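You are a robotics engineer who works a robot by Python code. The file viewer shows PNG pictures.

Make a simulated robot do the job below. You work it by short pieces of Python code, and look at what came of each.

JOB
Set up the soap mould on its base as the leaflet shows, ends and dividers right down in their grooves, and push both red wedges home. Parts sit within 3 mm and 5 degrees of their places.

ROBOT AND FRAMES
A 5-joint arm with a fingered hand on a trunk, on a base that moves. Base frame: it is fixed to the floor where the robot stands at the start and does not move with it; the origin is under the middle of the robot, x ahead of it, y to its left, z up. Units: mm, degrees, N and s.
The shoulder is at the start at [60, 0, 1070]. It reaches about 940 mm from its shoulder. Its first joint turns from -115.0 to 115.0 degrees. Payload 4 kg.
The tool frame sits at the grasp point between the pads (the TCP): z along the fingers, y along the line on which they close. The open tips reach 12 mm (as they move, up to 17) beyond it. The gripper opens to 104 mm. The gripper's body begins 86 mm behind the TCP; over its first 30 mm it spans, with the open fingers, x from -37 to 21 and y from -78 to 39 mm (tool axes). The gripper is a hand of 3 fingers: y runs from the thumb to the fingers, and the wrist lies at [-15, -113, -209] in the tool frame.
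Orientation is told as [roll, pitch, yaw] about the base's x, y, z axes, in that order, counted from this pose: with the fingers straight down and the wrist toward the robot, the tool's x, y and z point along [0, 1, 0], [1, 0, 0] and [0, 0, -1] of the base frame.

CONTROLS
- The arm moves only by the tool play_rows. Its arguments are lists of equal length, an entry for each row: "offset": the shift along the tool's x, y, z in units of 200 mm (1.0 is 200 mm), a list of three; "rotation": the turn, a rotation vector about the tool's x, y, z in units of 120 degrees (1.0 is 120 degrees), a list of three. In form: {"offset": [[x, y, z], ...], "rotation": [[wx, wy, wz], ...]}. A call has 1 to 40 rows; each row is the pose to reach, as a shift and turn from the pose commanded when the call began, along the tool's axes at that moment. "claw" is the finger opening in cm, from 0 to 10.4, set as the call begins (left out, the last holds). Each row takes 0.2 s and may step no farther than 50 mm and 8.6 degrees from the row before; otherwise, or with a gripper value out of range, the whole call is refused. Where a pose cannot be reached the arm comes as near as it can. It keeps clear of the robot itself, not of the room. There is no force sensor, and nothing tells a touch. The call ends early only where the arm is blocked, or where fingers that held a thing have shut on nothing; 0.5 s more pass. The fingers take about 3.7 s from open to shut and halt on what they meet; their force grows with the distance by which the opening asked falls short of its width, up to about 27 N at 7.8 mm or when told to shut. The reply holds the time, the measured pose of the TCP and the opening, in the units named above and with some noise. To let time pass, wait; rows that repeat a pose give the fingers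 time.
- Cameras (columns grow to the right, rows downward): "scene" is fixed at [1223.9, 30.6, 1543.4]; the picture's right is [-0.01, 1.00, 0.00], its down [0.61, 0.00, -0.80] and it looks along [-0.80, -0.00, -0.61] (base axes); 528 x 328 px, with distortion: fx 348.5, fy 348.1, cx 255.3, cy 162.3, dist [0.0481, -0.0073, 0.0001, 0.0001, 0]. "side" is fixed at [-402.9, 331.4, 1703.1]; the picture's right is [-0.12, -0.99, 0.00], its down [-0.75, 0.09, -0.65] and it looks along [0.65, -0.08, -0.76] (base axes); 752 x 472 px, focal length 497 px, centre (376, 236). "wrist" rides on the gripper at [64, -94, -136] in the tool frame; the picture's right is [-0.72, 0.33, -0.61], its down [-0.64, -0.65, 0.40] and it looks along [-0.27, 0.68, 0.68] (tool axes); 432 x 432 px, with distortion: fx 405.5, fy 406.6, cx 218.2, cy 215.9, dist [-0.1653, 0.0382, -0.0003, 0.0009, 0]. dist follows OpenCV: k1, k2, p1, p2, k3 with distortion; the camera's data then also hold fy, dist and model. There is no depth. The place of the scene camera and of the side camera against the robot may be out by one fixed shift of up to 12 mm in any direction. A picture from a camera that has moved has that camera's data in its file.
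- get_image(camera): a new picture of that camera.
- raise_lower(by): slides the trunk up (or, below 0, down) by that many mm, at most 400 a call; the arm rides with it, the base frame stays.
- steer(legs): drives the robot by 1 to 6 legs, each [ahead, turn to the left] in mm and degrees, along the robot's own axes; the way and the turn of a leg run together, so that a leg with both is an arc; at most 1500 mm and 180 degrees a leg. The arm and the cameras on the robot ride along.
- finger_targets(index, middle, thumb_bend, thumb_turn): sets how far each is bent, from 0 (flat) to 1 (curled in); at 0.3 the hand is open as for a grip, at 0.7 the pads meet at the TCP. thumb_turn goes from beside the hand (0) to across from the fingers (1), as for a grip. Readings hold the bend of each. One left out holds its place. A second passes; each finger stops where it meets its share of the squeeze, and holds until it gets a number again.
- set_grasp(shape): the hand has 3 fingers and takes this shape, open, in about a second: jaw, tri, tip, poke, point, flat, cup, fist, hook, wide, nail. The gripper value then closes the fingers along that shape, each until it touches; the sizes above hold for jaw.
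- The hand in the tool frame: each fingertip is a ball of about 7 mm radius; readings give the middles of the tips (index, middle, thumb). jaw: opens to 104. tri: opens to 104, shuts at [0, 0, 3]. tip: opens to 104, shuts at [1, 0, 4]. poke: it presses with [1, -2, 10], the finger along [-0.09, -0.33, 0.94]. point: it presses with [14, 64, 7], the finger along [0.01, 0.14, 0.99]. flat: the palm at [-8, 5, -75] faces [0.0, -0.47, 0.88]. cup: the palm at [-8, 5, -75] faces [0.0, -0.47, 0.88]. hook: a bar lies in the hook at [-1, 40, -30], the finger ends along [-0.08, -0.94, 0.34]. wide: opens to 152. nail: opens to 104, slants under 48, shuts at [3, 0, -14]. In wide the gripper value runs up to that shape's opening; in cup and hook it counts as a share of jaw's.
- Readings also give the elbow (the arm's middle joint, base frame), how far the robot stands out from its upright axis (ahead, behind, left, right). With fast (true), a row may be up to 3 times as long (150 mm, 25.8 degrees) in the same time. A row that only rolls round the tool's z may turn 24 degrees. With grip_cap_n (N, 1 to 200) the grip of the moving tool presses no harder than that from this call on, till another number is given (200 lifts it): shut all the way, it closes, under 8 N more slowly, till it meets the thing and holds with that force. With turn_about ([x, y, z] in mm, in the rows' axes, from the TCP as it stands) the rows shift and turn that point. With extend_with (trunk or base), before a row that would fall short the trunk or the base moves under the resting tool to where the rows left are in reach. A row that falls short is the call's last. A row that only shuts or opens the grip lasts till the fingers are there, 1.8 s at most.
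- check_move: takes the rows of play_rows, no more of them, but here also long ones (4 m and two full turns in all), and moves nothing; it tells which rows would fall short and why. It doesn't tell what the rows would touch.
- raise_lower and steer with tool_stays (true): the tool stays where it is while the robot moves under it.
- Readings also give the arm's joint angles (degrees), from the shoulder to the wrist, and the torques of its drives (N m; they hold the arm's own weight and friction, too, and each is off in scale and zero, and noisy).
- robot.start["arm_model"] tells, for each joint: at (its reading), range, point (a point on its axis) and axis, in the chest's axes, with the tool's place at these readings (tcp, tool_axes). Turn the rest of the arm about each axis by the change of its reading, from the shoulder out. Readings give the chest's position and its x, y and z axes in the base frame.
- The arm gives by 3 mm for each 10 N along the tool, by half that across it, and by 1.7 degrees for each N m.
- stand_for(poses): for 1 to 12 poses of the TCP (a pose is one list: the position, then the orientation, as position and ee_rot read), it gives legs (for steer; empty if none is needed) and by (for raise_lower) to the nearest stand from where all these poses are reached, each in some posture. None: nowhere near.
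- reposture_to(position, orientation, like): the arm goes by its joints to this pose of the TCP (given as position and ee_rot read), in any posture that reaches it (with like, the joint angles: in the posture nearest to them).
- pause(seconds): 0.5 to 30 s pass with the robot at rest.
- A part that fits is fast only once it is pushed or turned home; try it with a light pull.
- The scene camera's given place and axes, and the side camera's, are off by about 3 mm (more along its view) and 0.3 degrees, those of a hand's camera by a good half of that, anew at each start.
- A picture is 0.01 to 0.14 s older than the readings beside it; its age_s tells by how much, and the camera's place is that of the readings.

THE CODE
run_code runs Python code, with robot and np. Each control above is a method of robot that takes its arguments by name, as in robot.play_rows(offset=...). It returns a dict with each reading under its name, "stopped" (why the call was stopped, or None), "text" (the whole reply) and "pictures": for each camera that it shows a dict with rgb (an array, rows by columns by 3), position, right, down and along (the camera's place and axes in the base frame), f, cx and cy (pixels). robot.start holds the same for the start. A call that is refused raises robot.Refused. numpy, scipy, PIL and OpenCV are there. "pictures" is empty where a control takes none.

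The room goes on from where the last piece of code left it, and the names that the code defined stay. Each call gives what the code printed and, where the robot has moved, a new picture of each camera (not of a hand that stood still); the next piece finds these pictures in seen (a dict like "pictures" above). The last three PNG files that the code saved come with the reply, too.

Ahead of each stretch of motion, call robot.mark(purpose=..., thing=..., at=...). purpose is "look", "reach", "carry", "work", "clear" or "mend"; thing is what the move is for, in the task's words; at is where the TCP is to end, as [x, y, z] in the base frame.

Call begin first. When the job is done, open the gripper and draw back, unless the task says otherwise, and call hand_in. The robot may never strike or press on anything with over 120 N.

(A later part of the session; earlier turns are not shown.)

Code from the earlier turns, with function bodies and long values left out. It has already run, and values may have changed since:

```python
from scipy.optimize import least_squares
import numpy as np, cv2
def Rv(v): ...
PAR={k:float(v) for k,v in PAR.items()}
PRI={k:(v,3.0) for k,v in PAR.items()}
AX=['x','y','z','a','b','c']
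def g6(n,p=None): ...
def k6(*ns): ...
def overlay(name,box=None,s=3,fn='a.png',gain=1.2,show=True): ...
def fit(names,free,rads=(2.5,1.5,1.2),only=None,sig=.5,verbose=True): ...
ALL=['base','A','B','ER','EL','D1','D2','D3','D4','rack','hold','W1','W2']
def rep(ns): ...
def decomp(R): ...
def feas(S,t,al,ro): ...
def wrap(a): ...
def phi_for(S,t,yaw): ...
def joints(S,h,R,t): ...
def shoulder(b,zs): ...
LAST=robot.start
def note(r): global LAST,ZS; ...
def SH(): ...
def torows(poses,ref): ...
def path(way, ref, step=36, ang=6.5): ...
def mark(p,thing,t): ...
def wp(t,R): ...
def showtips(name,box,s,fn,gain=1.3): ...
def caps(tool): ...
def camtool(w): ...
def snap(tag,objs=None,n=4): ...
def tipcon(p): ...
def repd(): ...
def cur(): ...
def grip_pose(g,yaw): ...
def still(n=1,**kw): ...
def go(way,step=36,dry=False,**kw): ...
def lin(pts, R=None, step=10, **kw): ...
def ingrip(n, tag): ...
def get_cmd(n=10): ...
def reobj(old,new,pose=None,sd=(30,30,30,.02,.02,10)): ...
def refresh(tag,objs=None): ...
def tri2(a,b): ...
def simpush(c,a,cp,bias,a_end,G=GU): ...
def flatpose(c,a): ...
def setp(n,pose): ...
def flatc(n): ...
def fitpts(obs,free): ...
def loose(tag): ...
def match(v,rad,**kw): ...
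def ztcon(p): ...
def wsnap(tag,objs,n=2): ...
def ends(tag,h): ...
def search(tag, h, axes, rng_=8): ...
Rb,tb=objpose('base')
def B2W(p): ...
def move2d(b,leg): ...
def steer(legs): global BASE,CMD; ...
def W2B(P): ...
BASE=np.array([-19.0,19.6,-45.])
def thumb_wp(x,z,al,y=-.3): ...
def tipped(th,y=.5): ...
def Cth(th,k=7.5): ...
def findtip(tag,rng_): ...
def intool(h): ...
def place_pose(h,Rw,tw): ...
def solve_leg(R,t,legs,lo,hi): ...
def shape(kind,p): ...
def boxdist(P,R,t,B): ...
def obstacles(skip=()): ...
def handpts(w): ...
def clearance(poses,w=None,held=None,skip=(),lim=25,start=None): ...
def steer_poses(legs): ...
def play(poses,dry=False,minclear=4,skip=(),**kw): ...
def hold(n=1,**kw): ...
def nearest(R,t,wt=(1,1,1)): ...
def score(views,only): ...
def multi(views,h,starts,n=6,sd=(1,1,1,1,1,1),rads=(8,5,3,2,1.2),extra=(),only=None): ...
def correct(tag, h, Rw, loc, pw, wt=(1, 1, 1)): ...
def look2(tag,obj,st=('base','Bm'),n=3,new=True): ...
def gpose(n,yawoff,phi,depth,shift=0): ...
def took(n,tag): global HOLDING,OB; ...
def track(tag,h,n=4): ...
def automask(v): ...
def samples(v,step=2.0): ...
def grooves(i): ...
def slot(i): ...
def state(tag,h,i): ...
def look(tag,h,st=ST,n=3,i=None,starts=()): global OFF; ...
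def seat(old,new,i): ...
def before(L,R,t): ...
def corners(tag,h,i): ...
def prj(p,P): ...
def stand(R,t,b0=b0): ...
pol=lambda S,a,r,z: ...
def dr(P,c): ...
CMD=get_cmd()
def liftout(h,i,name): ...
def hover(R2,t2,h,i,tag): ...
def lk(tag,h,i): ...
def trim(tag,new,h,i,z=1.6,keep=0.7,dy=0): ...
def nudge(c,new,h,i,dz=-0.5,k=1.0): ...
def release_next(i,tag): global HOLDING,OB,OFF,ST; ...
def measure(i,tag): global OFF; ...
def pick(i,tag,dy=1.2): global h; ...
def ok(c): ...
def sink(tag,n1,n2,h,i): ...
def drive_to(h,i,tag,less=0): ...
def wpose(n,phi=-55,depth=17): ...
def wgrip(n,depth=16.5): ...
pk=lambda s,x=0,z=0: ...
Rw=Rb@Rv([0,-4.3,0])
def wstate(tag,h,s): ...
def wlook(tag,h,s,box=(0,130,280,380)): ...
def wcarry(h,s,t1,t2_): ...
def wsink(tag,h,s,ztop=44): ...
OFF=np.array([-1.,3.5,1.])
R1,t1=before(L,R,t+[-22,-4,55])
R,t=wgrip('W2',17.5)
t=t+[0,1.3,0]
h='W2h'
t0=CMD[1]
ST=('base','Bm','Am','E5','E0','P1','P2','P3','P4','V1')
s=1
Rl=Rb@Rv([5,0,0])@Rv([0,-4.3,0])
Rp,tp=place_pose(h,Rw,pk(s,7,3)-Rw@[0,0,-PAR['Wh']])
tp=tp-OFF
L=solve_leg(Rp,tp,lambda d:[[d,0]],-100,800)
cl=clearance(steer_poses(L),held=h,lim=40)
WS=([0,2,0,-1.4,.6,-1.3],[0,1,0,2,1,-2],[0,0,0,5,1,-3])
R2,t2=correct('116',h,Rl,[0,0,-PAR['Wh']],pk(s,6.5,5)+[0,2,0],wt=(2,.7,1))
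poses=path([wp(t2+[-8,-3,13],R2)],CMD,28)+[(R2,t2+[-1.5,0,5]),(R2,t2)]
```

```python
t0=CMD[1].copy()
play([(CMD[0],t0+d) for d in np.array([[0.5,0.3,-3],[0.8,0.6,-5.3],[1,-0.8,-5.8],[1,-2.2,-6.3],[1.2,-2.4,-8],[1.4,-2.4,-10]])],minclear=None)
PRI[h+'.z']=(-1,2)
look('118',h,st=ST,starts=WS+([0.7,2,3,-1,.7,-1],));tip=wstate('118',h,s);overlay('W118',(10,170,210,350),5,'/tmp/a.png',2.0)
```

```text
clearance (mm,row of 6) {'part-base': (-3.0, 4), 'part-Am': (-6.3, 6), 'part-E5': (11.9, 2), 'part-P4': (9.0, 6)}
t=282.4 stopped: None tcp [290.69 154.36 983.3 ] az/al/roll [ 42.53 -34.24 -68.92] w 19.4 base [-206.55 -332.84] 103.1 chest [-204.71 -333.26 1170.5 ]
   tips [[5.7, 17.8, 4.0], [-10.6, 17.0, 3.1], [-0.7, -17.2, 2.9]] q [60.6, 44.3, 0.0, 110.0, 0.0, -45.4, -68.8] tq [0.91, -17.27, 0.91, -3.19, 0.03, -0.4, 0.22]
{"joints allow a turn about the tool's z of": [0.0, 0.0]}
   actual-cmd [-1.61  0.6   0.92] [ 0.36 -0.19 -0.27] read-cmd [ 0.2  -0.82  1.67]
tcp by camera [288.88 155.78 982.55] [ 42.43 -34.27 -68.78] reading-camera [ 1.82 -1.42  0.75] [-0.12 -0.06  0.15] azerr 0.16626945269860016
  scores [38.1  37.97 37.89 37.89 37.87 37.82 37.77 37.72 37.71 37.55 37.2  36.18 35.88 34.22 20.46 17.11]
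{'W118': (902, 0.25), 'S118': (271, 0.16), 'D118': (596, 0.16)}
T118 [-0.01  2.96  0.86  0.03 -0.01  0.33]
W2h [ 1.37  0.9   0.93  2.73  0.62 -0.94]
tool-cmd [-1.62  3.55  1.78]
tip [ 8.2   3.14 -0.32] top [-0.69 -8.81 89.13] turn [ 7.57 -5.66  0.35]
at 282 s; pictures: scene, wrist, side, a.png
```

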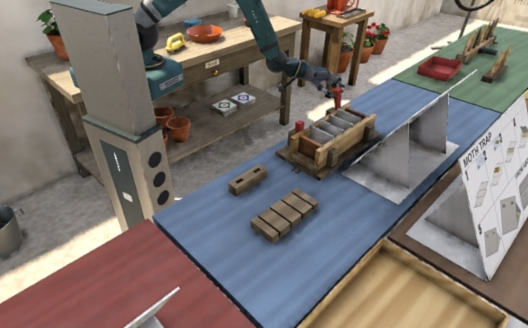

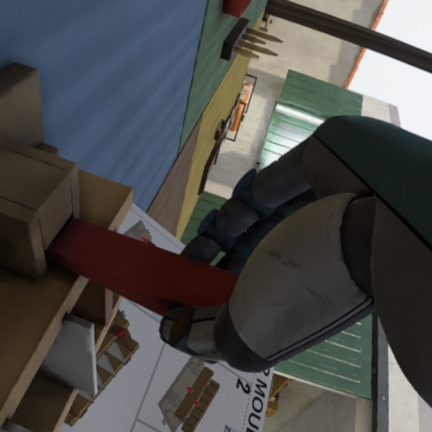

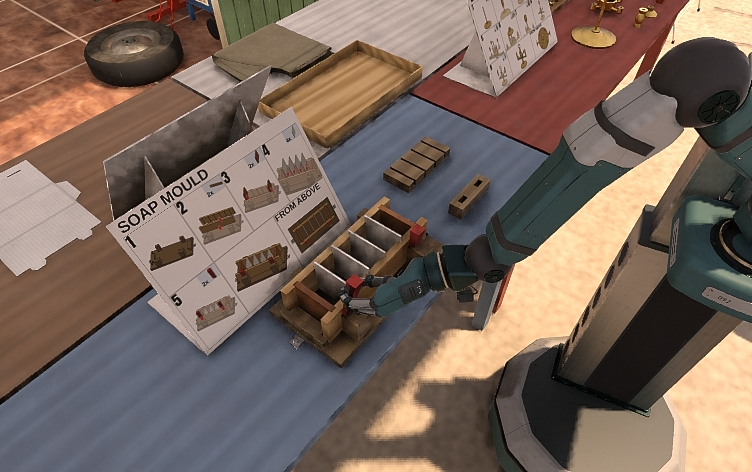

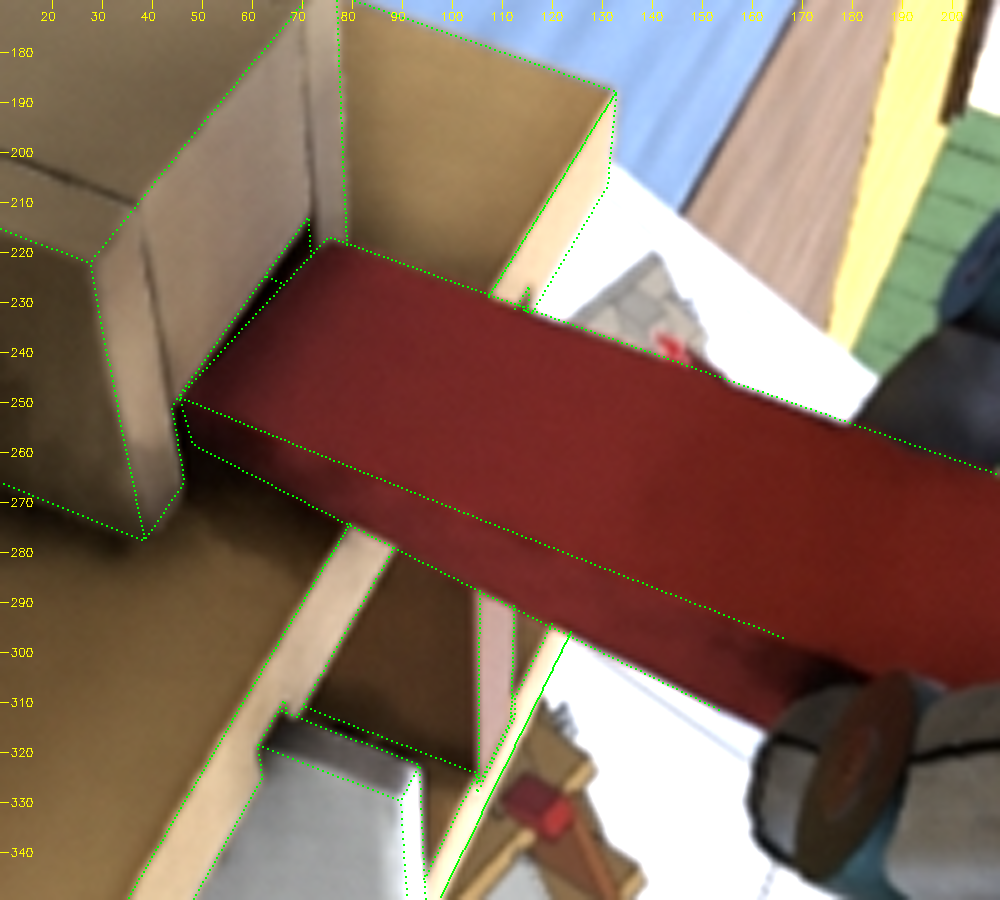

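```python
t0=CMD[1].copy()
play([(CMD[0],t0+d) for d in np.array([[-0.3,-0.5,3.2],[-0.6,-3,3.3],[-0.8,-5.8,3.0],[-0.8,-6.2,2.2]])],minclear=None)
WS=([0,2,0,-1.4,.6,-1.3],[1,1,0,2.7,1,-1],[1,0,0,6,1,-2])
look('119',h,st=ST,starts=WS);tip=wstate('119',h,s)
if abs(tip[1])<0.9 or (-1.4<tip[1]<0.9 and tip[2]<0.5):
    lin([CMD[1]+[0.2,0,-4.5]],step=3,minclear=None);look('119',h,st=ST,starts=WS);tip=wstate('119',h,s)
overlay('W119',(10,170,210,350),5,'/tmp/a.png',2.0)
```

```text
clearance (mm,row of 4) {'part-base': (-1.6, 3), 'part-Am': (-6.5, 1), 'part-E5': (10.8, 1), 'part-P4': (7.7, 4)}
t=284.2 stopped: None tcp [288.29 148.85 984.2 ] az/al/roll [ 42.24 -33.96 -68.93] w 20.1 base [-206.55 -332.84] 103.1 chest [-204.42 -332.98 1170.4 ]
   tips [[5.7, 17.8, 4.0], [-11.3, 15.8, 2.8], [1.4, -18.2, 2.8]] q [61.0, 43.6, 0.0, 111.1, 0.0, -45.6, -69.0] tq [0.85, -18.47, 0.75, -4.92, 0.04, -1.08, 0.1]
{"joints allow a turn about the tool's z of": [0.0, 0.0]}
   actual-cmd [-2.32  1.87 -0.32] [ 0.09 -0.04 -0.5 ] read-cmd [-1.4  -0.14  0.37]
tcp by camera [287.37 150.85 983.51] [ 42.15 -33.99 -68.88] reading-camera [ 0.92 -2.01  0.69] [-0.05 -0.01  0.1 ] azerr 0.23701502436608735
  scores [43.98 43.89 43.78 43.69 43.65 43.57 43.53 43.33 43.24 43.23 42.29 19.45 17.36]
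{'W119': (934, 0.28), 'S119': (273, 0.17), 'D119': (608, 0.16)}
T119 [-0.05  2.    1.21  0.11 -0.12  0.35]
W2h [ 0.91  0.65 -0.95  4.12  0.55 -3.55]
tool-cmd [-2.37  3.87  0.89]
tip [ 6.63 -0.93 -0.64] top [ -2.45 -14.75  88.51] turn [ 8.9  -5.58 -2.4 ]
clearance (mm,row of 2) {'part-base': (-3.5, 1), 'part-Am': (-6.5, 2), 'part-E5': (14.5, 2), 'part-P4': (8.8, 2)}
t=285.1 stopped: None tcp [290.76 149.2  978.3 ] az/al/roll [ 42.24 -33.96 -68.93] w 19.4 base [-206.55 -332.84] 103.1 chest [-204.42 -332.84 1170.4 ]
   tips [[5.7, 17.8, 4.0], [-11.3, 15.8, 2.8], [1.4, -18.2, 2.8]] q [61.0, 44.3, 0.0, 110.8, 0.0, -46.0, -68.9] tq [1.13, -19.7, 1.19, -4.56, 0.01, -0.89, 0.09]
{"joints allow a turn about the tool's z of": [0.0, 0.0]}
   actual-cmd [-1.83  1.49 -1.49] [ 0.19 -0.03 -0.62] read-cmd [ 0.87  0.22 -1.03]
tcp by camera [288.06 150.48 977.84] [ 42.06 -34.04 -68.8 ] reading-camera [ 2.7  -1.28  0.46] [-0.15 -0.02  0.22] azerr 0.26939600342120684
  scores [37.97 37.91 37.9  37.83 37.8  37.79 37.76 37.75 37.72 37.65 36.9  18.43 15.88]
{'W119': (930, 0.25), 'S119': (273, 0.16), 'D119': (611, 0.15)}
T119 [-0.06  2.47  2.01 -0.01 -0.1   0.41]
W2h [ 1.01  0.3   0.21  4.71 -0.04 -1.64]
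tool-cmd [-1.89  3.96  0.52]
tip [ 8.07 -0.41 -4.16] top [ -1.8  -15.1   84.77] turn [ 9.37 -6.23 -0.55]
at 285 s; pictures: scene, wrist, side, a.png
```

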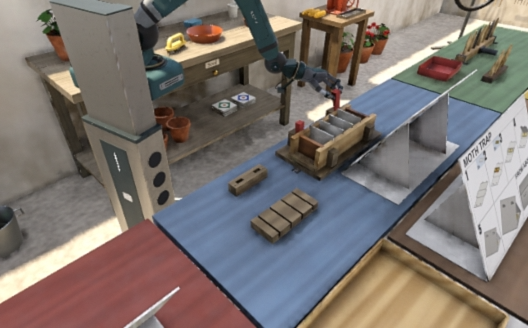

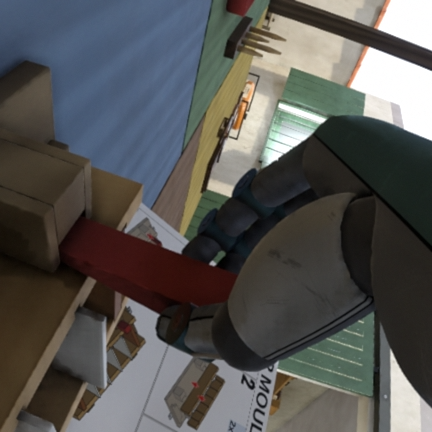

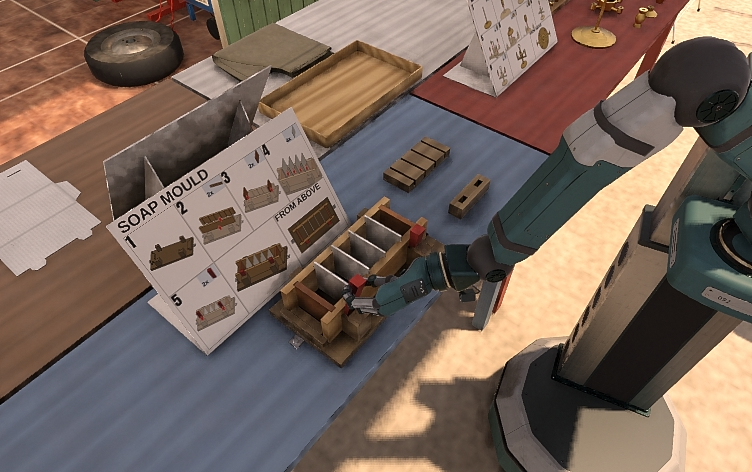

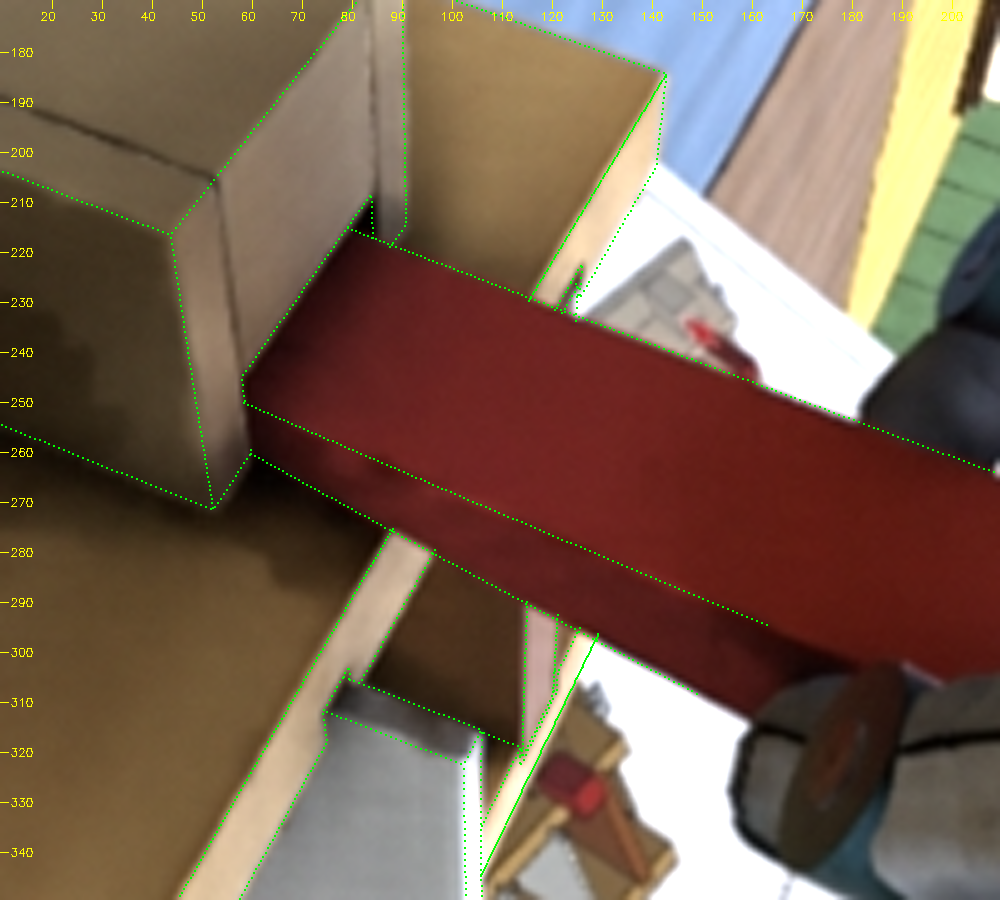

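```python
wsink('119',h,1,ztop=46)
look('120',h,st=ST,n=1);tip=wstate('120',h,1)
overlay('W120',None,2,'/tmp/a.png',1.6);overlay('D120',(300,250,410,360),8,'/tmp/b.png',1.3)
```

```text
tip [ 8.07 -0.41 -4.16] top [ -1.8  -15.1   84.77] turn [ 9.37 -6.23 -0.55]
   azerr 3.5275752388587307
   residual turn [0.2  1.52 1.72] shift [ 4.36 11.73 -7.78]
   azerr 3.3168207286523455
   residual turn [0.18 1.39 1.69] shift [  5.98  11.89 -38.43]
clearance (mm,row of 8) {'hand-base': (12.6, 8), 'hand-Am': (6.0, 8), 'hand-E5': (17.1, 8), 'hand-P4': (13.4, 8)}
clearance (mm,row of 8) {'hand-base': (12.1, 8), 'hand-Am': (4.1, 8), 'hand-E5': (16.0, 8), 'hand-P4': (10.4, 8), 'part-base': (-3.6, 3), 'part-Am': (-7.9, 8), 'part-E5': (11.9, 8), 'part-P4': (8.5, 1)}
t=287.0 stopped: None tcp [296.49 160.3  942.7 ] az/al/roll [ 42.48 -25.3  -74.05] w 19.4 base [-206.55 -332.84] 103.1 chest [-204.99 -332.98 1170.5 ]
   tips [[5.7, 17.8, 4.0], [-11.4, 17.3, 3.2], [1.4, -18.2, 2.8]] q [60.5, 48.1, 0.0, 104.0, 0.0, -34.5, -73.9] tq [2.73, -18.26, 1.37, -4.27, -0.01, -0.88, 0.08]
{"joints allow a turn about the tool's z of": [0.0, 0.0]}
   actual-cmd [ 0.87 -0.25  0.57] [ 0.2  -0.3  -0.14] read-cmd [ 0.62 -0.57  1.8 ]
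tcp by camera [296.73 160.62 941.47] [ 42.56 -25.54 -73.88] reading-camera [-0.24 -0.32  1.23] [-0.27  0.07  0.01] azerr 0.037862632318507394
  scores [12.72 12.18]
{'W120': (721, 0.39), 'S120': (265, 0.17), 'D120': (584, 0.2)}
T120 [-1.37  4.14  1.84  0.22 -0.15  0.3 ]
W2h [ 1.13  1.35 -0.8   4.16 -0.86 -3.08]
tool-cmd [-0.5   3.89  2.41]
tip [ 12.92   0.73 -43.17] top [ 6.65  0.66 47.29] turn [ 0.02 -3.96  0.64]
at 287 s; pictures: scene, wrist, side, a.png, b.png
```

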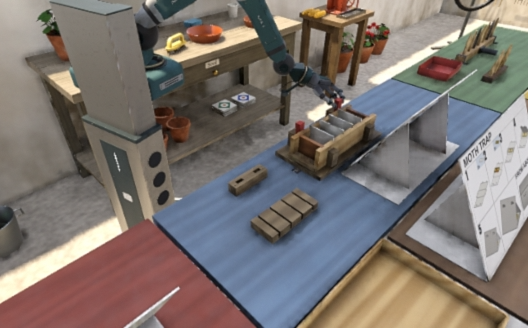

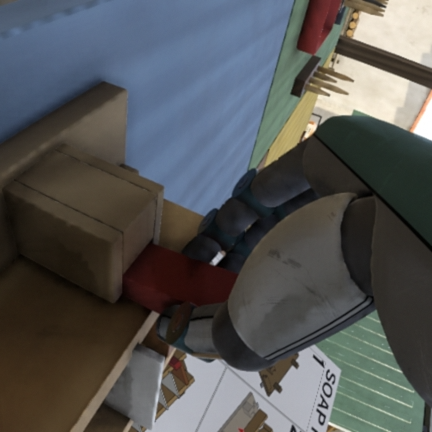

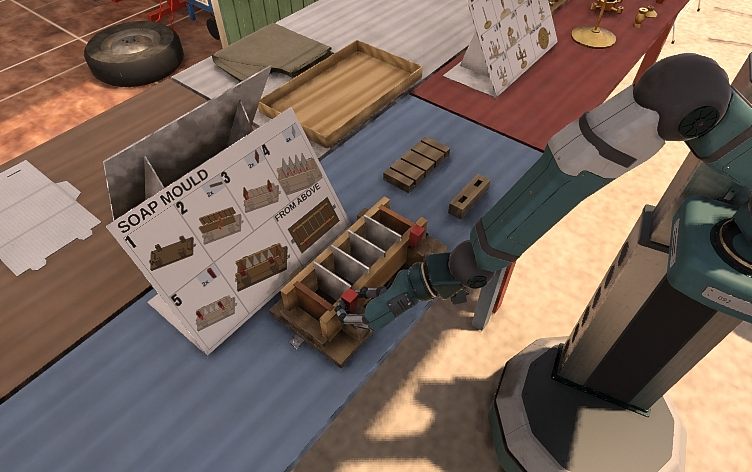

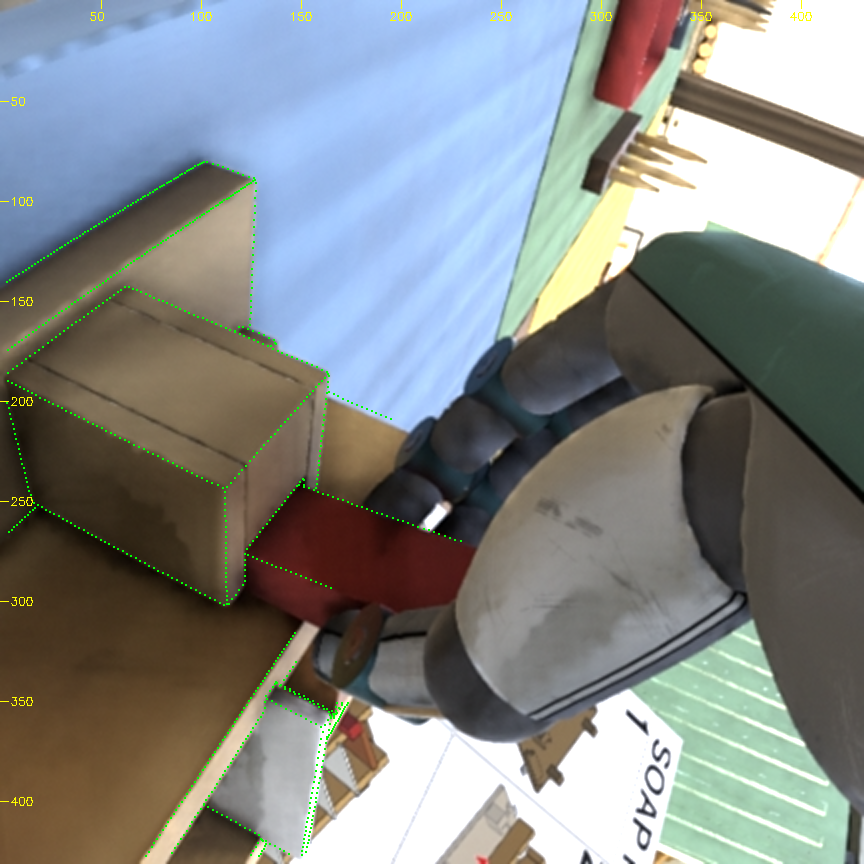

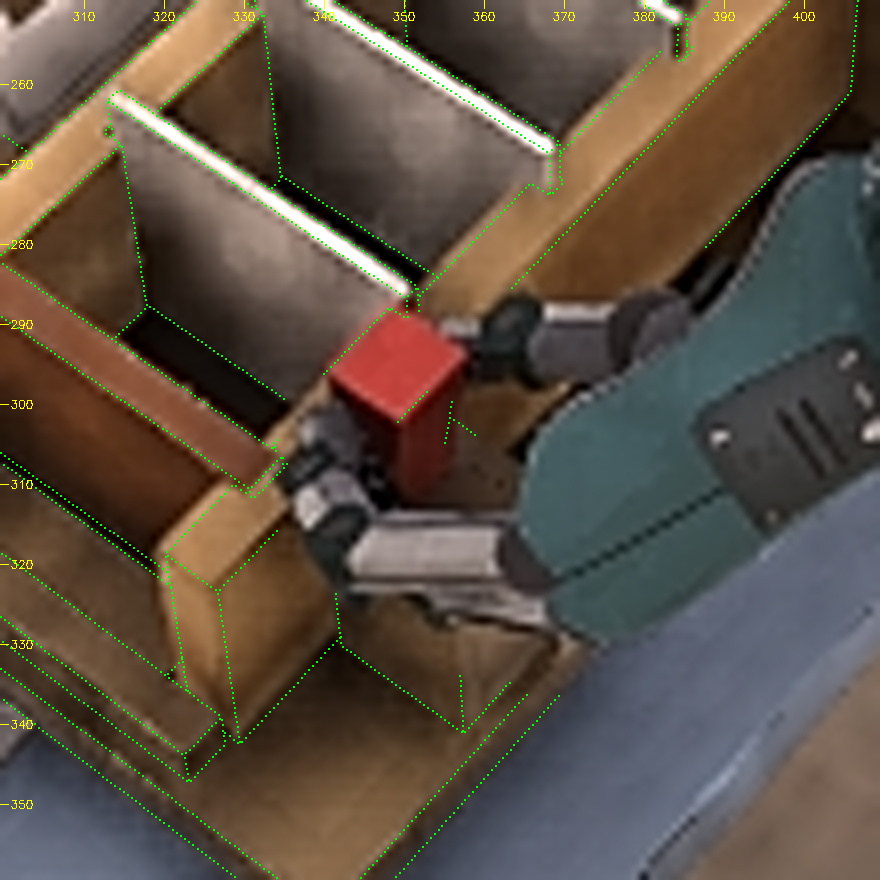

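```python
lin([CMD[1]+[0,0,-5]],step=3,minclear=None)
reobj('W2','V2',[*pk(1,5,41),0,-4.3,-0.2],(2,1,8,1,1.5,1.5));HOLDING=None;OB=ALL;OFF=np.array([-1.,3.5,1.])
PF=np.array([-0.09,-0.33,0.94]);PF/=np.linalg.norm(PF);PP=np.array([1,-2,10.])
def poke_pose(p,d=(0.04,0,-1)):
    d=np.array(d)/np.linalg.norm(d);t=np.array(p,float)
    for k in range(3):
        s_=least_squares(lambda x:feas(SH(),t,*x)@PF-d,[-19,0]);R=feas(SH(),t,*s_.x);t=np.array(p)-R@PP-OFF
    return R,t
Rq,tq=poke_pose(pk(1,5,41+45));print(decomp(Rq),tq,joints(SH(),BASE[2],Rq,tq));print(joints(SH(),BASE[2],*poke_pose(pk(-1,5,20))))
t0=CMD[1];poses=[(CMD[0],t0+d) for d in np.array([[-3,0,7],[-10,0,20]])]
poses+=path([wp(t0+[-14,-2,42],CMD[0]),wp(tq,Rq)],poses[-1],30)
cl=clearance([(a,b+OFF) for a,b in poses],w=36,start=(CMD[0],t0+OFF));assert all(v[0]>1 for v in cl.values())
mark('clear','second red wedge',tq);hold(claw=3.5);play(poses,minclear=None,grip_cap_n=200)
look('121',None,st=('base','Bm'));overlay('W121',None,2,'/tmp/a.png',1.4)
```

```text
clearance (mm,row of 2) {'hand-base': (7.1, 2), 'hand-Am': (2.1, 2), 'hand-E5': (12.4, 2), 'hand-P4': (10.4, 2), 'part-base': (-2.9, 1), 'part-Am': (-7.7, 2), 'part-E5': (11.6, 1), 'part-P4': (9.4, 1), 'part-table': (20.9, 2)}
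t=287.9 stopped: None tcp [296.28 159.81 936.  ] az/al/roll [ 42.48 -25.3  -74.05] w 19.4 base [-206.55 -332.84] 103.1 chest [-204.78 -332.91 1170.4 ]
   tips [[6.0, 18.2, 3.6], [-11.4, 17.3, 3.2], [0.4, -16.6, 2.9]] q [60.5, 48.8, 0.0, 104.0, 0.0, -35.2, -73.9] tq [2.52, -19.43, 0.74, -4.55, 0.06, -0.78, 0.09]
{"joints allow a turn about the tool's z of": [0.0, 0.0]}
   actual-cmd [-1.59  0.74  0.4 ] [ 0.18 -0.12 -0.11] read-cmd [ 0.41 -1.07  0.1 ]
(np.float64(38.31092407186887), np.float64(-21.2849760615658), np.float64(4.491417783855334)) [ 298.55  158.59 1007.66] [ 64.87  38.33 102.96 -19.57   4.49 490.75]
[ 81.67  36.97 125.23 -40.83   5.19 385.74]
clearance (mm,row of 18) {'hand-base': (11.5, 1), 'hand-Am': (6.6, 1), 'hand-E5': (16.5, 1), 'hand-P4': (12.1, 1), 'hand-V2': (5.4, 1)}
t=289.1 stopped: None tcp [296.63 159.88 935.8 ] az/al/roll [ 42.75 -25.29 -73.89] w 35.2 base [-206.55 -332.84] 103.1 chest [-204.42 -332.98 1170.4 ]
   tips [[6.8, 24.6, 4.1], [-11.6, 24.3, 4.5], [-0.3, -26.1, 2.2]] q [60.5, 48.9, 0.0, 103.9, 0.0, -35.1, -73.9] tq [0.69, -20.04, 0.98, -4.47, -0.08, -1.02, 0.11]
{"joints allow a turn about the tool's z of": [0.0, 0.0]}
   actual-cmd [-1.2   0.91  0.2 ] [ 0.14 -0.11 -0.1 ] read-cmd [ 0.77 -1.   -0.1 ]
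clearance (mm,row of 18) {'hand-base': (9.9, 1), 'hand-Am': (5.4, 1), 'hand-E5': (15.2, 1), 'hand-P4': (11.1, 1), 'hand-V2': (1.5, 1)}
t=293.4 stopped: None tcp [ 298.33  159.03 1007.  ] az/al/roll [ 38.55 -21.52   4.37] w 35.2 base [-206.55 -332.84] 103.1 chest [-204.42 -332.98 1170.4 ]
   tips [[6.8, 24.6, 4.1], [-11.6, 24.3, 4.5], [-0.3, -26.1, 2.2]] q [64.7, 38.5, 0.0, 102.7, 0.0, -19.7, 4.3] tq [0.52, -18.8, 1.26, -5.67, -0.04, -1.0, 0.09]
{"joints allow a turn about the tool's z of": [0.0, 0.0]}
   actual-cmd [-0.36  1.66  1.18] [-0.14 -0.09  0.14] read-cmd [-0.22  0.44 -0.66]
tcp by camera [ 298.19  160.24 1008.84] [ 38.35 -21.27   4.3 ] reading-camera [ 0.14 -1.21 -1.84] [ 0.2  -0.16  0.16] azerr 0.14226753713103335
{'W121': (288, 0.18), 'S121': (216, 0.14), 'D121': (449, 0.19)}
T121 [ 1.22  2.07  0.24  0.38 -0.15  0.13]
tool-cmd [0.86 3.73 1.42]
at 293 s; pictures: scene, wrist, side, a.png
```

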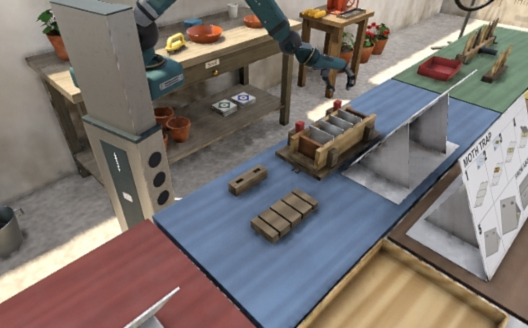

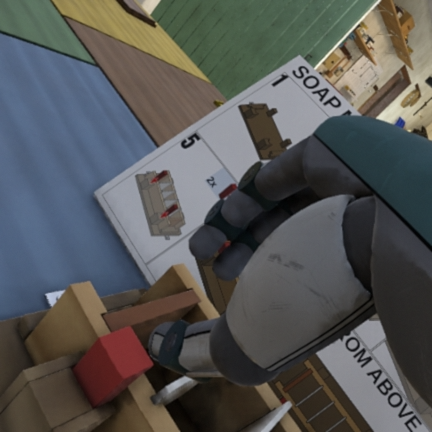

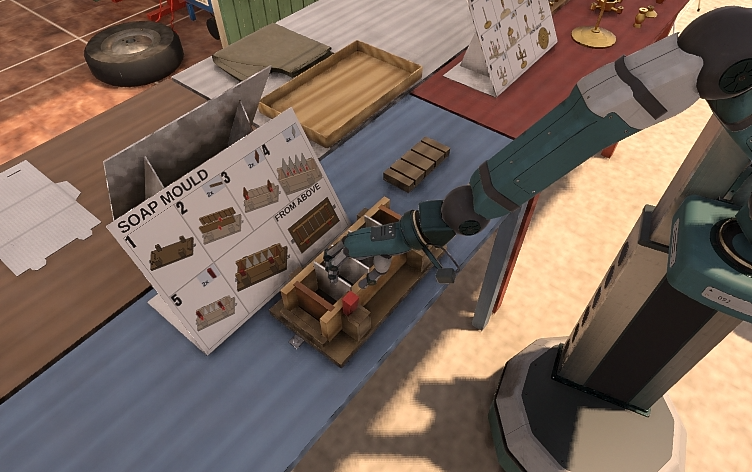

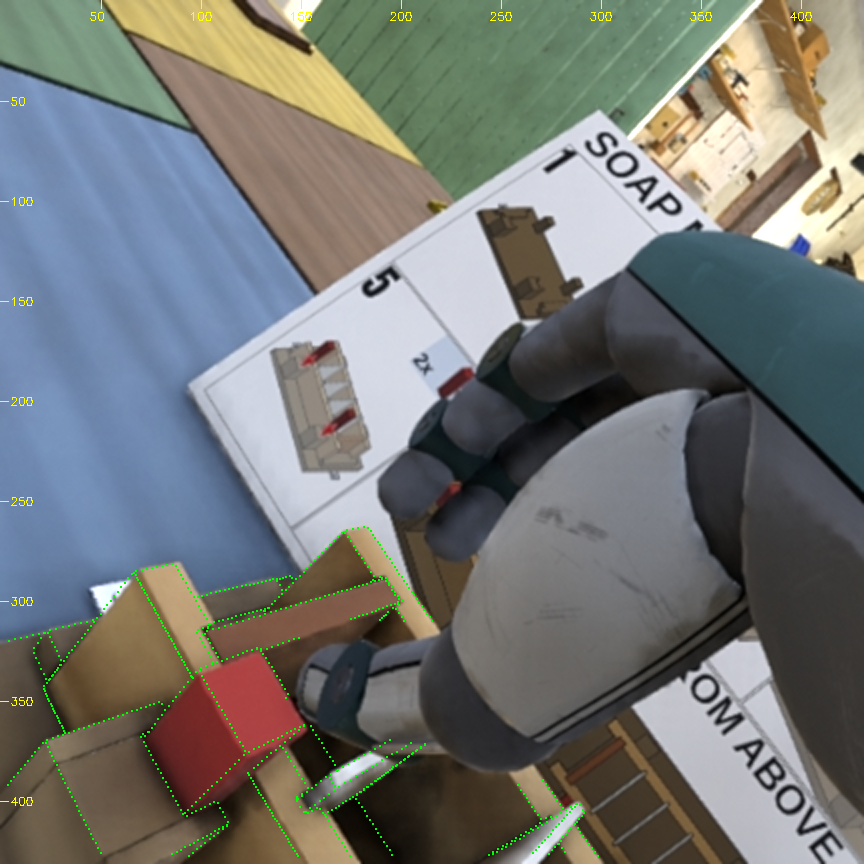

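```python
mark('work','left red wedge',poke_pose(pk(1,6,28))[1])
note(robot.set_grasp(shape='poke'));C2=get_cmd();print(C2[1]-CMD[1])
for a,sd in zip(AX,(2,1,.5,.2,1,1)): PRI['Am.'+a]=(PAR['Am.'+a],sd);PRI['Bm.'+a]=(PAR['Bm.'+a],sd)
def wmeas(tag):
    look(tag,None,st=('base','Bm'));V=[k+tag for k in 'WSD']
    for n in ('V1','V2'): PRI[n+'.z']=(PAR[n+'.z'],10);PRI[n+'.b']=(-4.3,.5);PRI[n+'.a']=(0,.5);PRI[n+'.c']=(-.2,.5)
    fit(V,k6('T'+tag,'V1','V2')+['Am.x','Am.c','Am.b','Am.y','Bm.x','Bm.c'],rads=(5,3,2,1.2),only=['base','Am','Bm','V1','V2'])
    for n,s_ in (('V1',-1),('V2',1)): print(n,(g6(n)[:3]-pk(s_))@Rb,g6(n)[3:])
    rep(['Am','Bm']);print('slot lengths',slot(0)[2],slot(5)[2]);overlay('W'+tag,None,2,'/tmp/a.png',1.4);overlay('D'+tag,(270,185,460,375),5,'/tmp/b.png',1.3)
wmeas('122')
```

```text
t=295.0 stopped: None tcp [ 298.19  159.03 1007.  ] az/al/roll [ 38.36 -21.51   4.15] w 0.1 base [-206.55 -332.84] 103.1 chest [-204.5  -333.05 1170.4 ]
   tips [[2.6, 4.7, 3.7], [-9.5, -3.4, -44.7], [12.5, 2.3, -38.2]] q [64.7, 38.5, 0.0, 102.7, 0.0, -19.7, 4.3] tq [1.03, -19.32, 1.32, -6.33, -0.08, -0.86, 0.19]
[ 0.   -0.05 -0.11]
tcp by camera [ 298.14  160.21 1008.88] [ 38.36 -21.28   4.26] reading-camera [ 0.05 -1.18 -1.88] [ 0.07 -0.24  0.06] azerr 0.1305423639675496
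{'W122': (302, 0.21), 'S122': (217, 0.15), 'D122': (461, 0.18)}
T122 [ 1.33  2.23 -0.01  0.3  -0.14  0.14]
tool-cmd [0.92 3.86 1.21]
{'W122': (561, 0.18), 'S122': (249, 0.17), 'D122': (552, 0.16)}
V1 [ 3.98 -0.02 39.26] [ 0.   -4.31 -0.19]
V2 [ 4.04 -1.07 41.05] [ 0.04 -4.87 -0.31]
Am [315.52  59.86 858.59  -0.01  -0.01  -0.23]
Bm [415.54  59.76 858.67   0.     0.01 179.68]
slot lengths 96.06435704047435 96.4564041332414
at 295 s; pictures: scene, wrist, side, a.png, b.png
```

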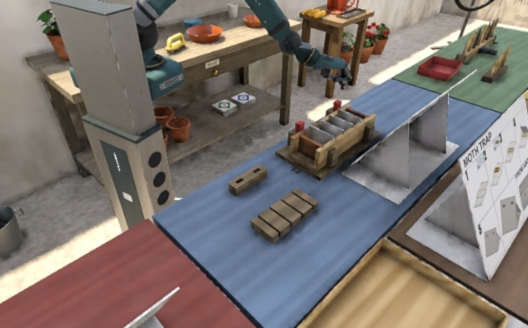

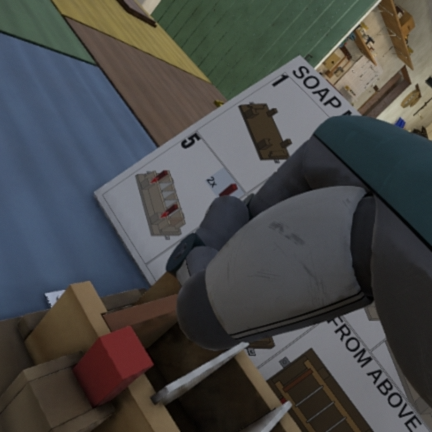

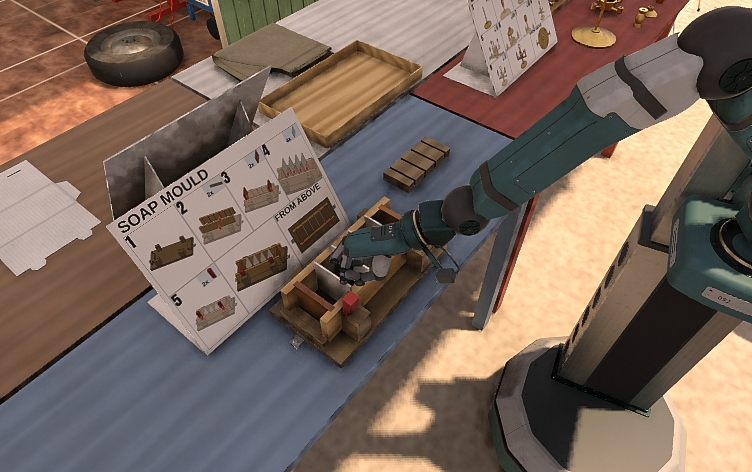

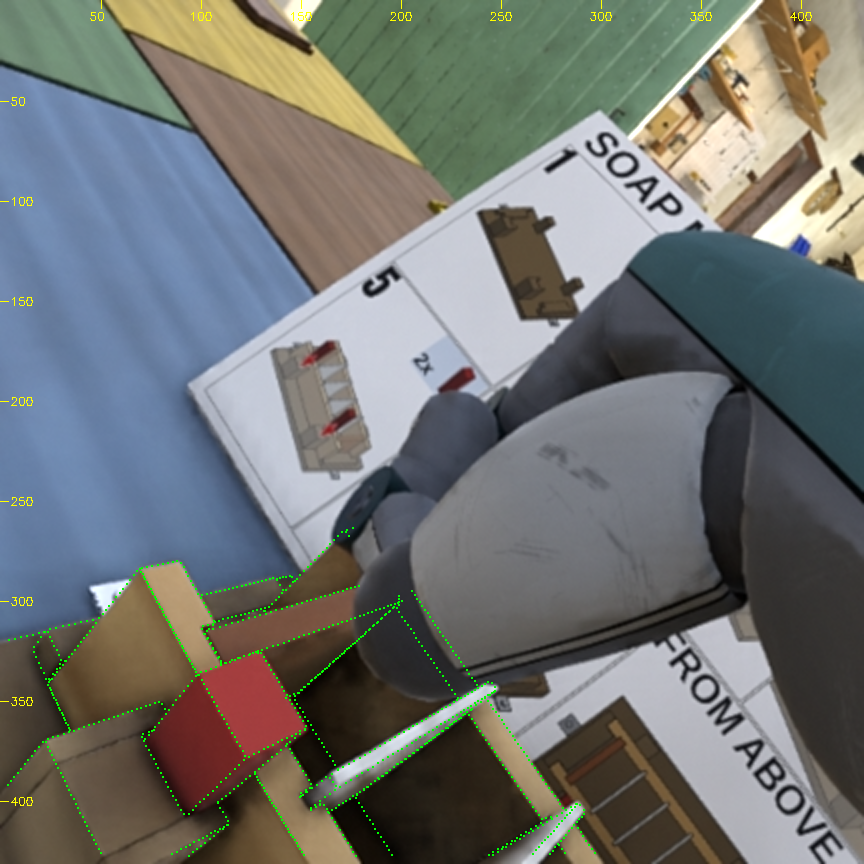

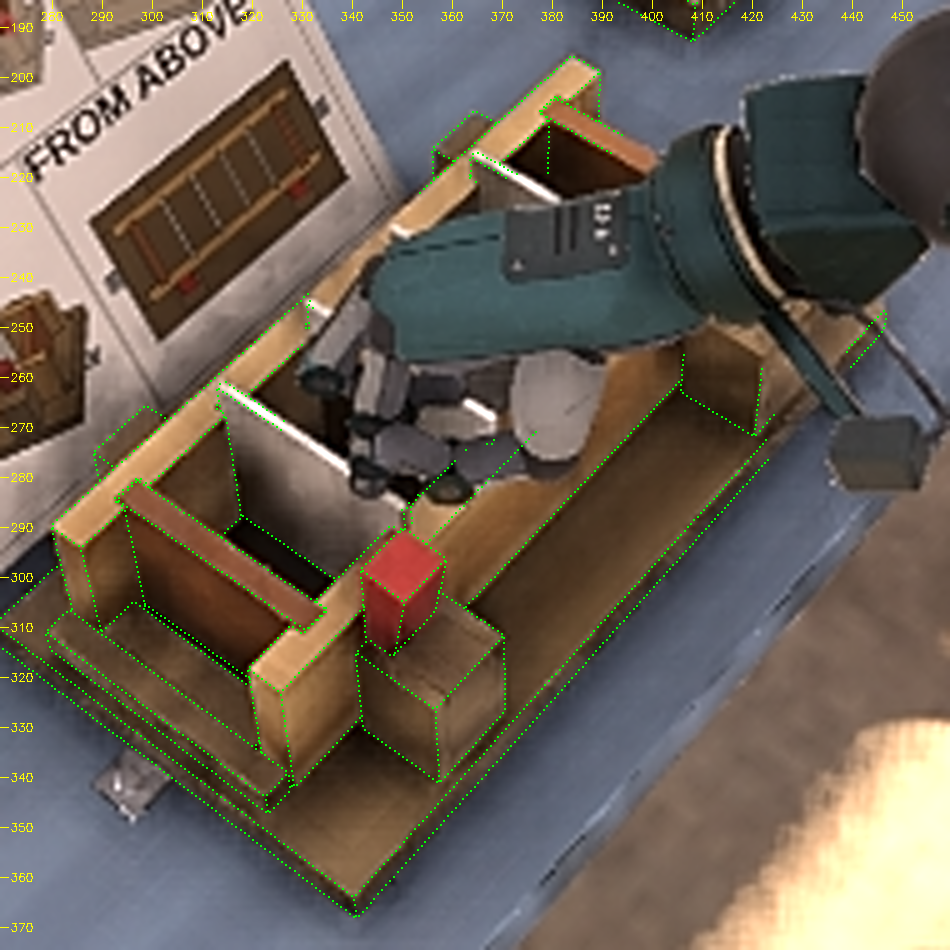

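```python
print(get_cmd.tips);PP=np.array([2,1.5,10.3]);OFF=np.array([0.5,3.9,1.2])
def tq(): return np.mean([robot.get_image(camera='scene').get('joint torques',LAST['joint torques']) for k in range(6)],0)
Rq,tq1=poke_pose(pk(1,4.2,44)+[0,-0.7,0])
lin([tq1+[0,0,10],tq1],R=Rq,step=16,minclear=None);T0=tq();print(T0)
lin([tq1+[0.4,0,-11]],step=3,minclear=None);T1=tq();r_=np.linalg.norm((CMD[1]-SH())[:2])/1000;print(T1,'force',(T1[1]-T0[1])/r_)
wmeas('123')
```

```text
[[  1.99   4.16   4.01]
 [ -9.01  -4.08 -45.03]
 [ 11.07   1.95 -38.12]]
clearance (mm,row of 4) {'hand-P4': (17.8, 4), 'hand-V2': (-2.2, 4)}
t=296.4 stopped: None tcp [293.59 154.57 963.4 ] az/al/roll [ 38.26 -21.51   4.15] w 0.1 base [-206.55 -332.84] 103.1 chest [-204.57 -333.12 1170.4 ]
   tips [[1.8, -1.0, 3.0], [-9.0, -4.1, -46.6], [6.1, -3.1, -41.2]] q [64.8, 43.1, 0.0, 103.6, 0.0, -25.2, 4.3] tq [0.91, -20.28, 1.05, -5.02, 0.0, -0.93, 0.12]
{"joints allow a turn about the tool's z of": [0.0, 0.0]}
   actual-cmd [-1.28  1.38  0.98] [ 0.02 -0.2   0.14] read-cmd [-0.47 -0.18 -1.01]
[  0.91 -20.28   1.05  -5.02   0.    -0.93   0.12]
clearance (mm,row of 4) {'hand-Am': (15.9, 4), 'hand-P4': (9.9, 4), 'hand-V2': (-8.5, 4)}
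t=297.5 stopped: None tcp [293.24 155.49 958.1 ] az/al/roll [ 38.53 -21.83   4.45] w 0.1 base [-206.55 -332.84] 103.1 chest [-205.27 -334.11 1171.  ]
   tips [[1.8, -1.0, 3.0], [-9.0, -4.1, -46.6], [6.1, -3.1, -41.2]] q [64.8, 44.2, 0.0, 103.4, 0.0, -26.3, 4.3] tq [1.31, -14.09, 1.21, -2.08, -0.03, 0.41, 0.0]
{"joints allow a turn about the tool's z of": [0.0, 0.0]}
   actual-cmd [-1.58  1.34  5.05] [ 0.21 -0.42  0.11] read-cmd [-1.22  0.74  4.69]
[  1.31 -14.09   1.21  -2.08  -0.03   0.41   0.  ] force 9.271107687682541
tcp by camera [292.89 156.1  958.46] [ 38.34 -21.74   4.38] reading-camera [ 0.35 -0.6  -0.36] [ 0.1  -0.03  0.15] azerr 0.15046218796541666
{'W123': (282, 0.64), 'S123': (219, 0.16), 'D123': (477, 0.17)}
T123 [ 5.11  1.72 -3.63  1.1   0.88  0.06]
tool-cmd [3.53 3.06 1.42]
{'W123': (505, 0.35), 'S123': (243, 0.15), 'D123': (536, 0.17)}
V1 [ 4.45  0.06 36.13] [ 0.01 -4.31 -0.2 ]
V2 [ 4.51 -0.54 44.97] [-0.56 -4.41 -0.34]
Am [316.09  59.35 858.59  -0.01  -0.05  -0.14]
Bm [415.67  59.76 858.67   0.     0.01 179.69]
slot lengths 95.47286567915764 96.2817193552176
at 298 s; pictures: scene, wrist, side, a.png, b.png
```

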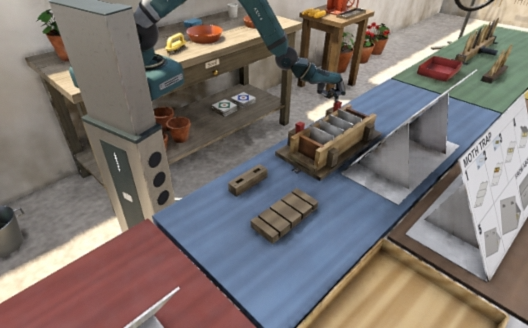

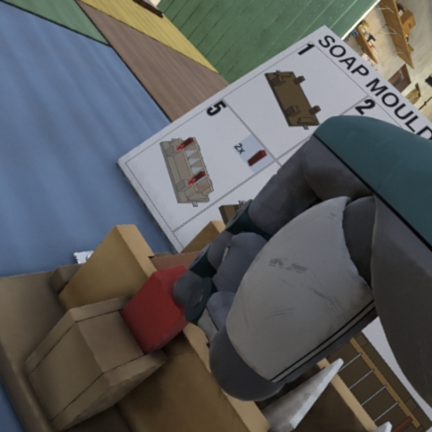

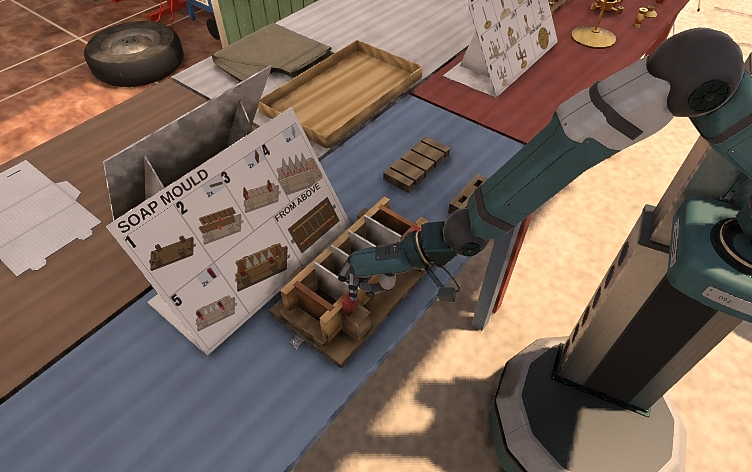

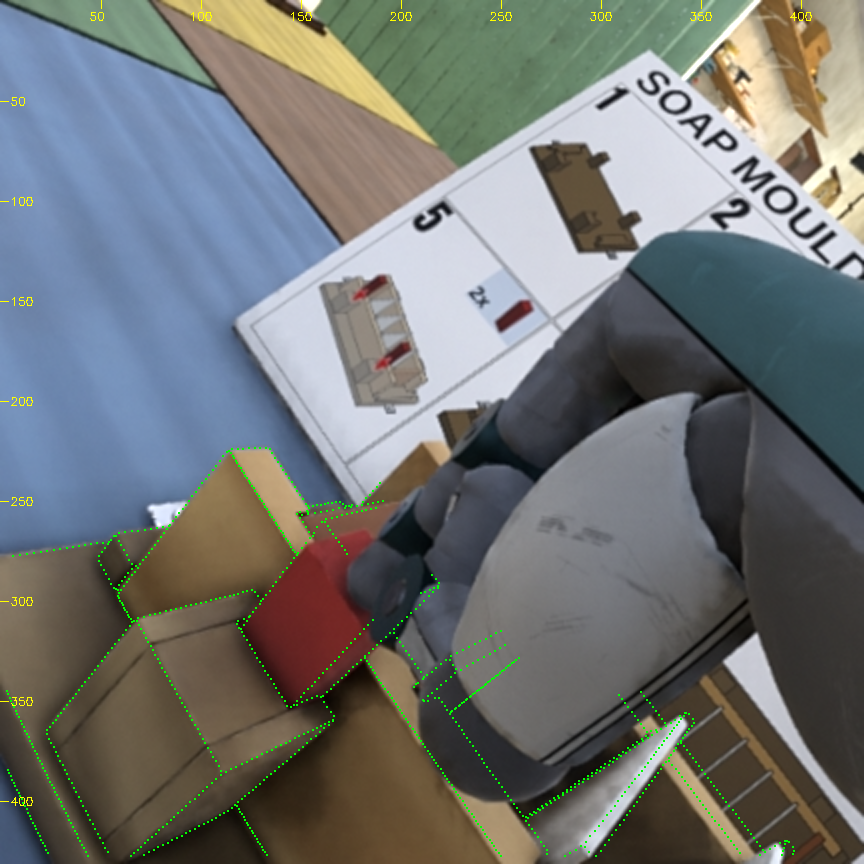

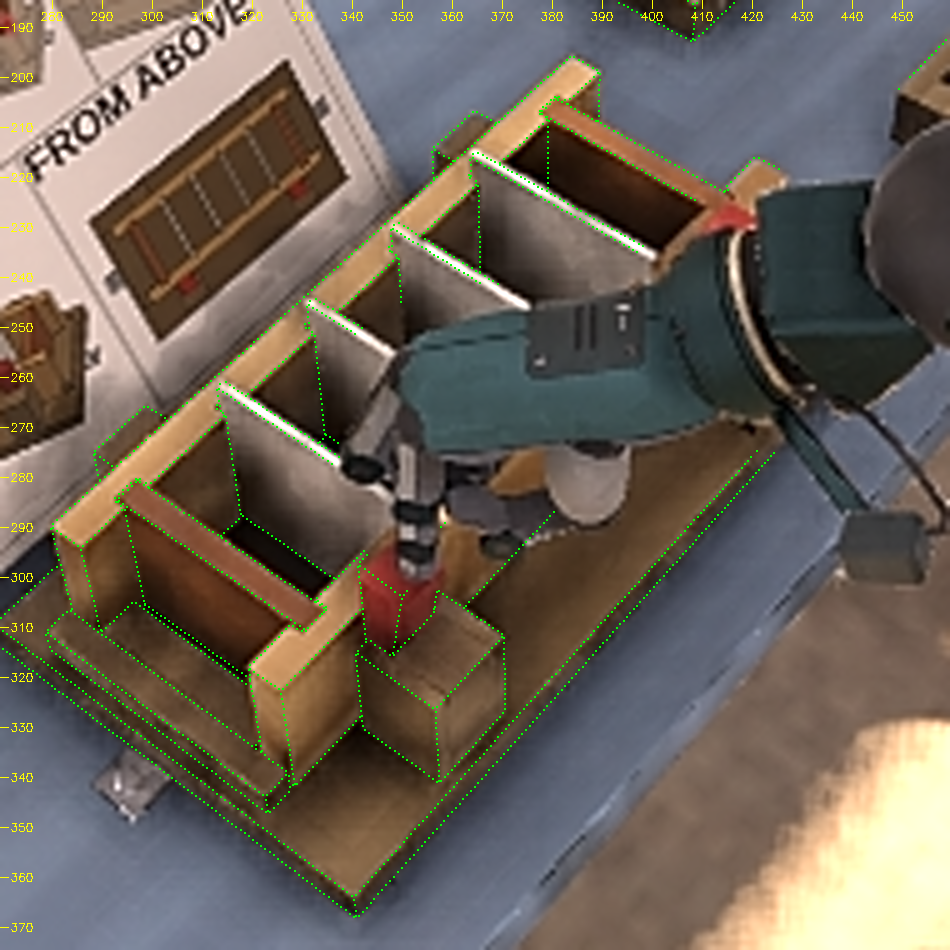

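```python
def force(): T=np.array(LAST['joint torques']);return (T[1]-T0[1])/r_,(T[5]-T0[5])/0.19
lin([CMD[1]+[0.6,0.3,-10]],step=3,minclear=None);print('force',force(),'finger z',(cur()[1]+cur()[0]@(np.array(LAST['fingertips'][0])))[2]-7-pk(1)[2])
snap('124');overlay('W124',(20,210,260,432),4,'/tmp/a.png',1.6,show=False);overlay('W123',(20,210,260,432),4,'/tmp/c.png',1.6,show=False);overlay('D124',(310,250,410,350),9,'/tmp/b.png',1.3,show=False)
```

```text
clearance (mm,row of 4) {'hand-base': (17.2, 4), 'hand-Am': (5.9, 4), 'hand-E5': (23.4, 4), 'hand-P4': (6.6, 4), 'hand-V2': (-15.3, 2)}
t=298.7 stopped: None tcp [293.17 155.7  957.9 ] az/al/roll [ 38.49 -22.34   4.63] w 0.1 base [-206.55 -332.84] 103.1 chest [-207.11 -335.38 1171.2 ]
   tips [[1.7, -0.1, 3.2], [-9.0, -4.1, -46.6], [5.8, -3.1, -41.1]] q [64.8, 44.6, 0.0, 103.2, 0.0, -26.9, 4.5] tq [1.48, -3.79, 1.12, 3.4, -0.03, 3.07, -0.24]
{"joints allow a turn about the tool's z of": [0.0, 0.0]}
   actual-cmd [-2.47  0.05 14.56] [ 0.69 -0.81 -0.07] read-cmd [-1.9   0.65 14.49]
force (np.float64(24.697991239076757), np.float64(21.05263157894737)) finger z 35.39325935735212
tcp by camera [292.59 155.1  957.97] [ 38.24 -22.35   4.54] reading-camera [ 0.58  0.6  -0.07] [0.06 0.06 0.2 ] azerr 0.2025954108796384
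at 299 s; pictures: scene, wrist, side, a.png, c.png, b.png
```

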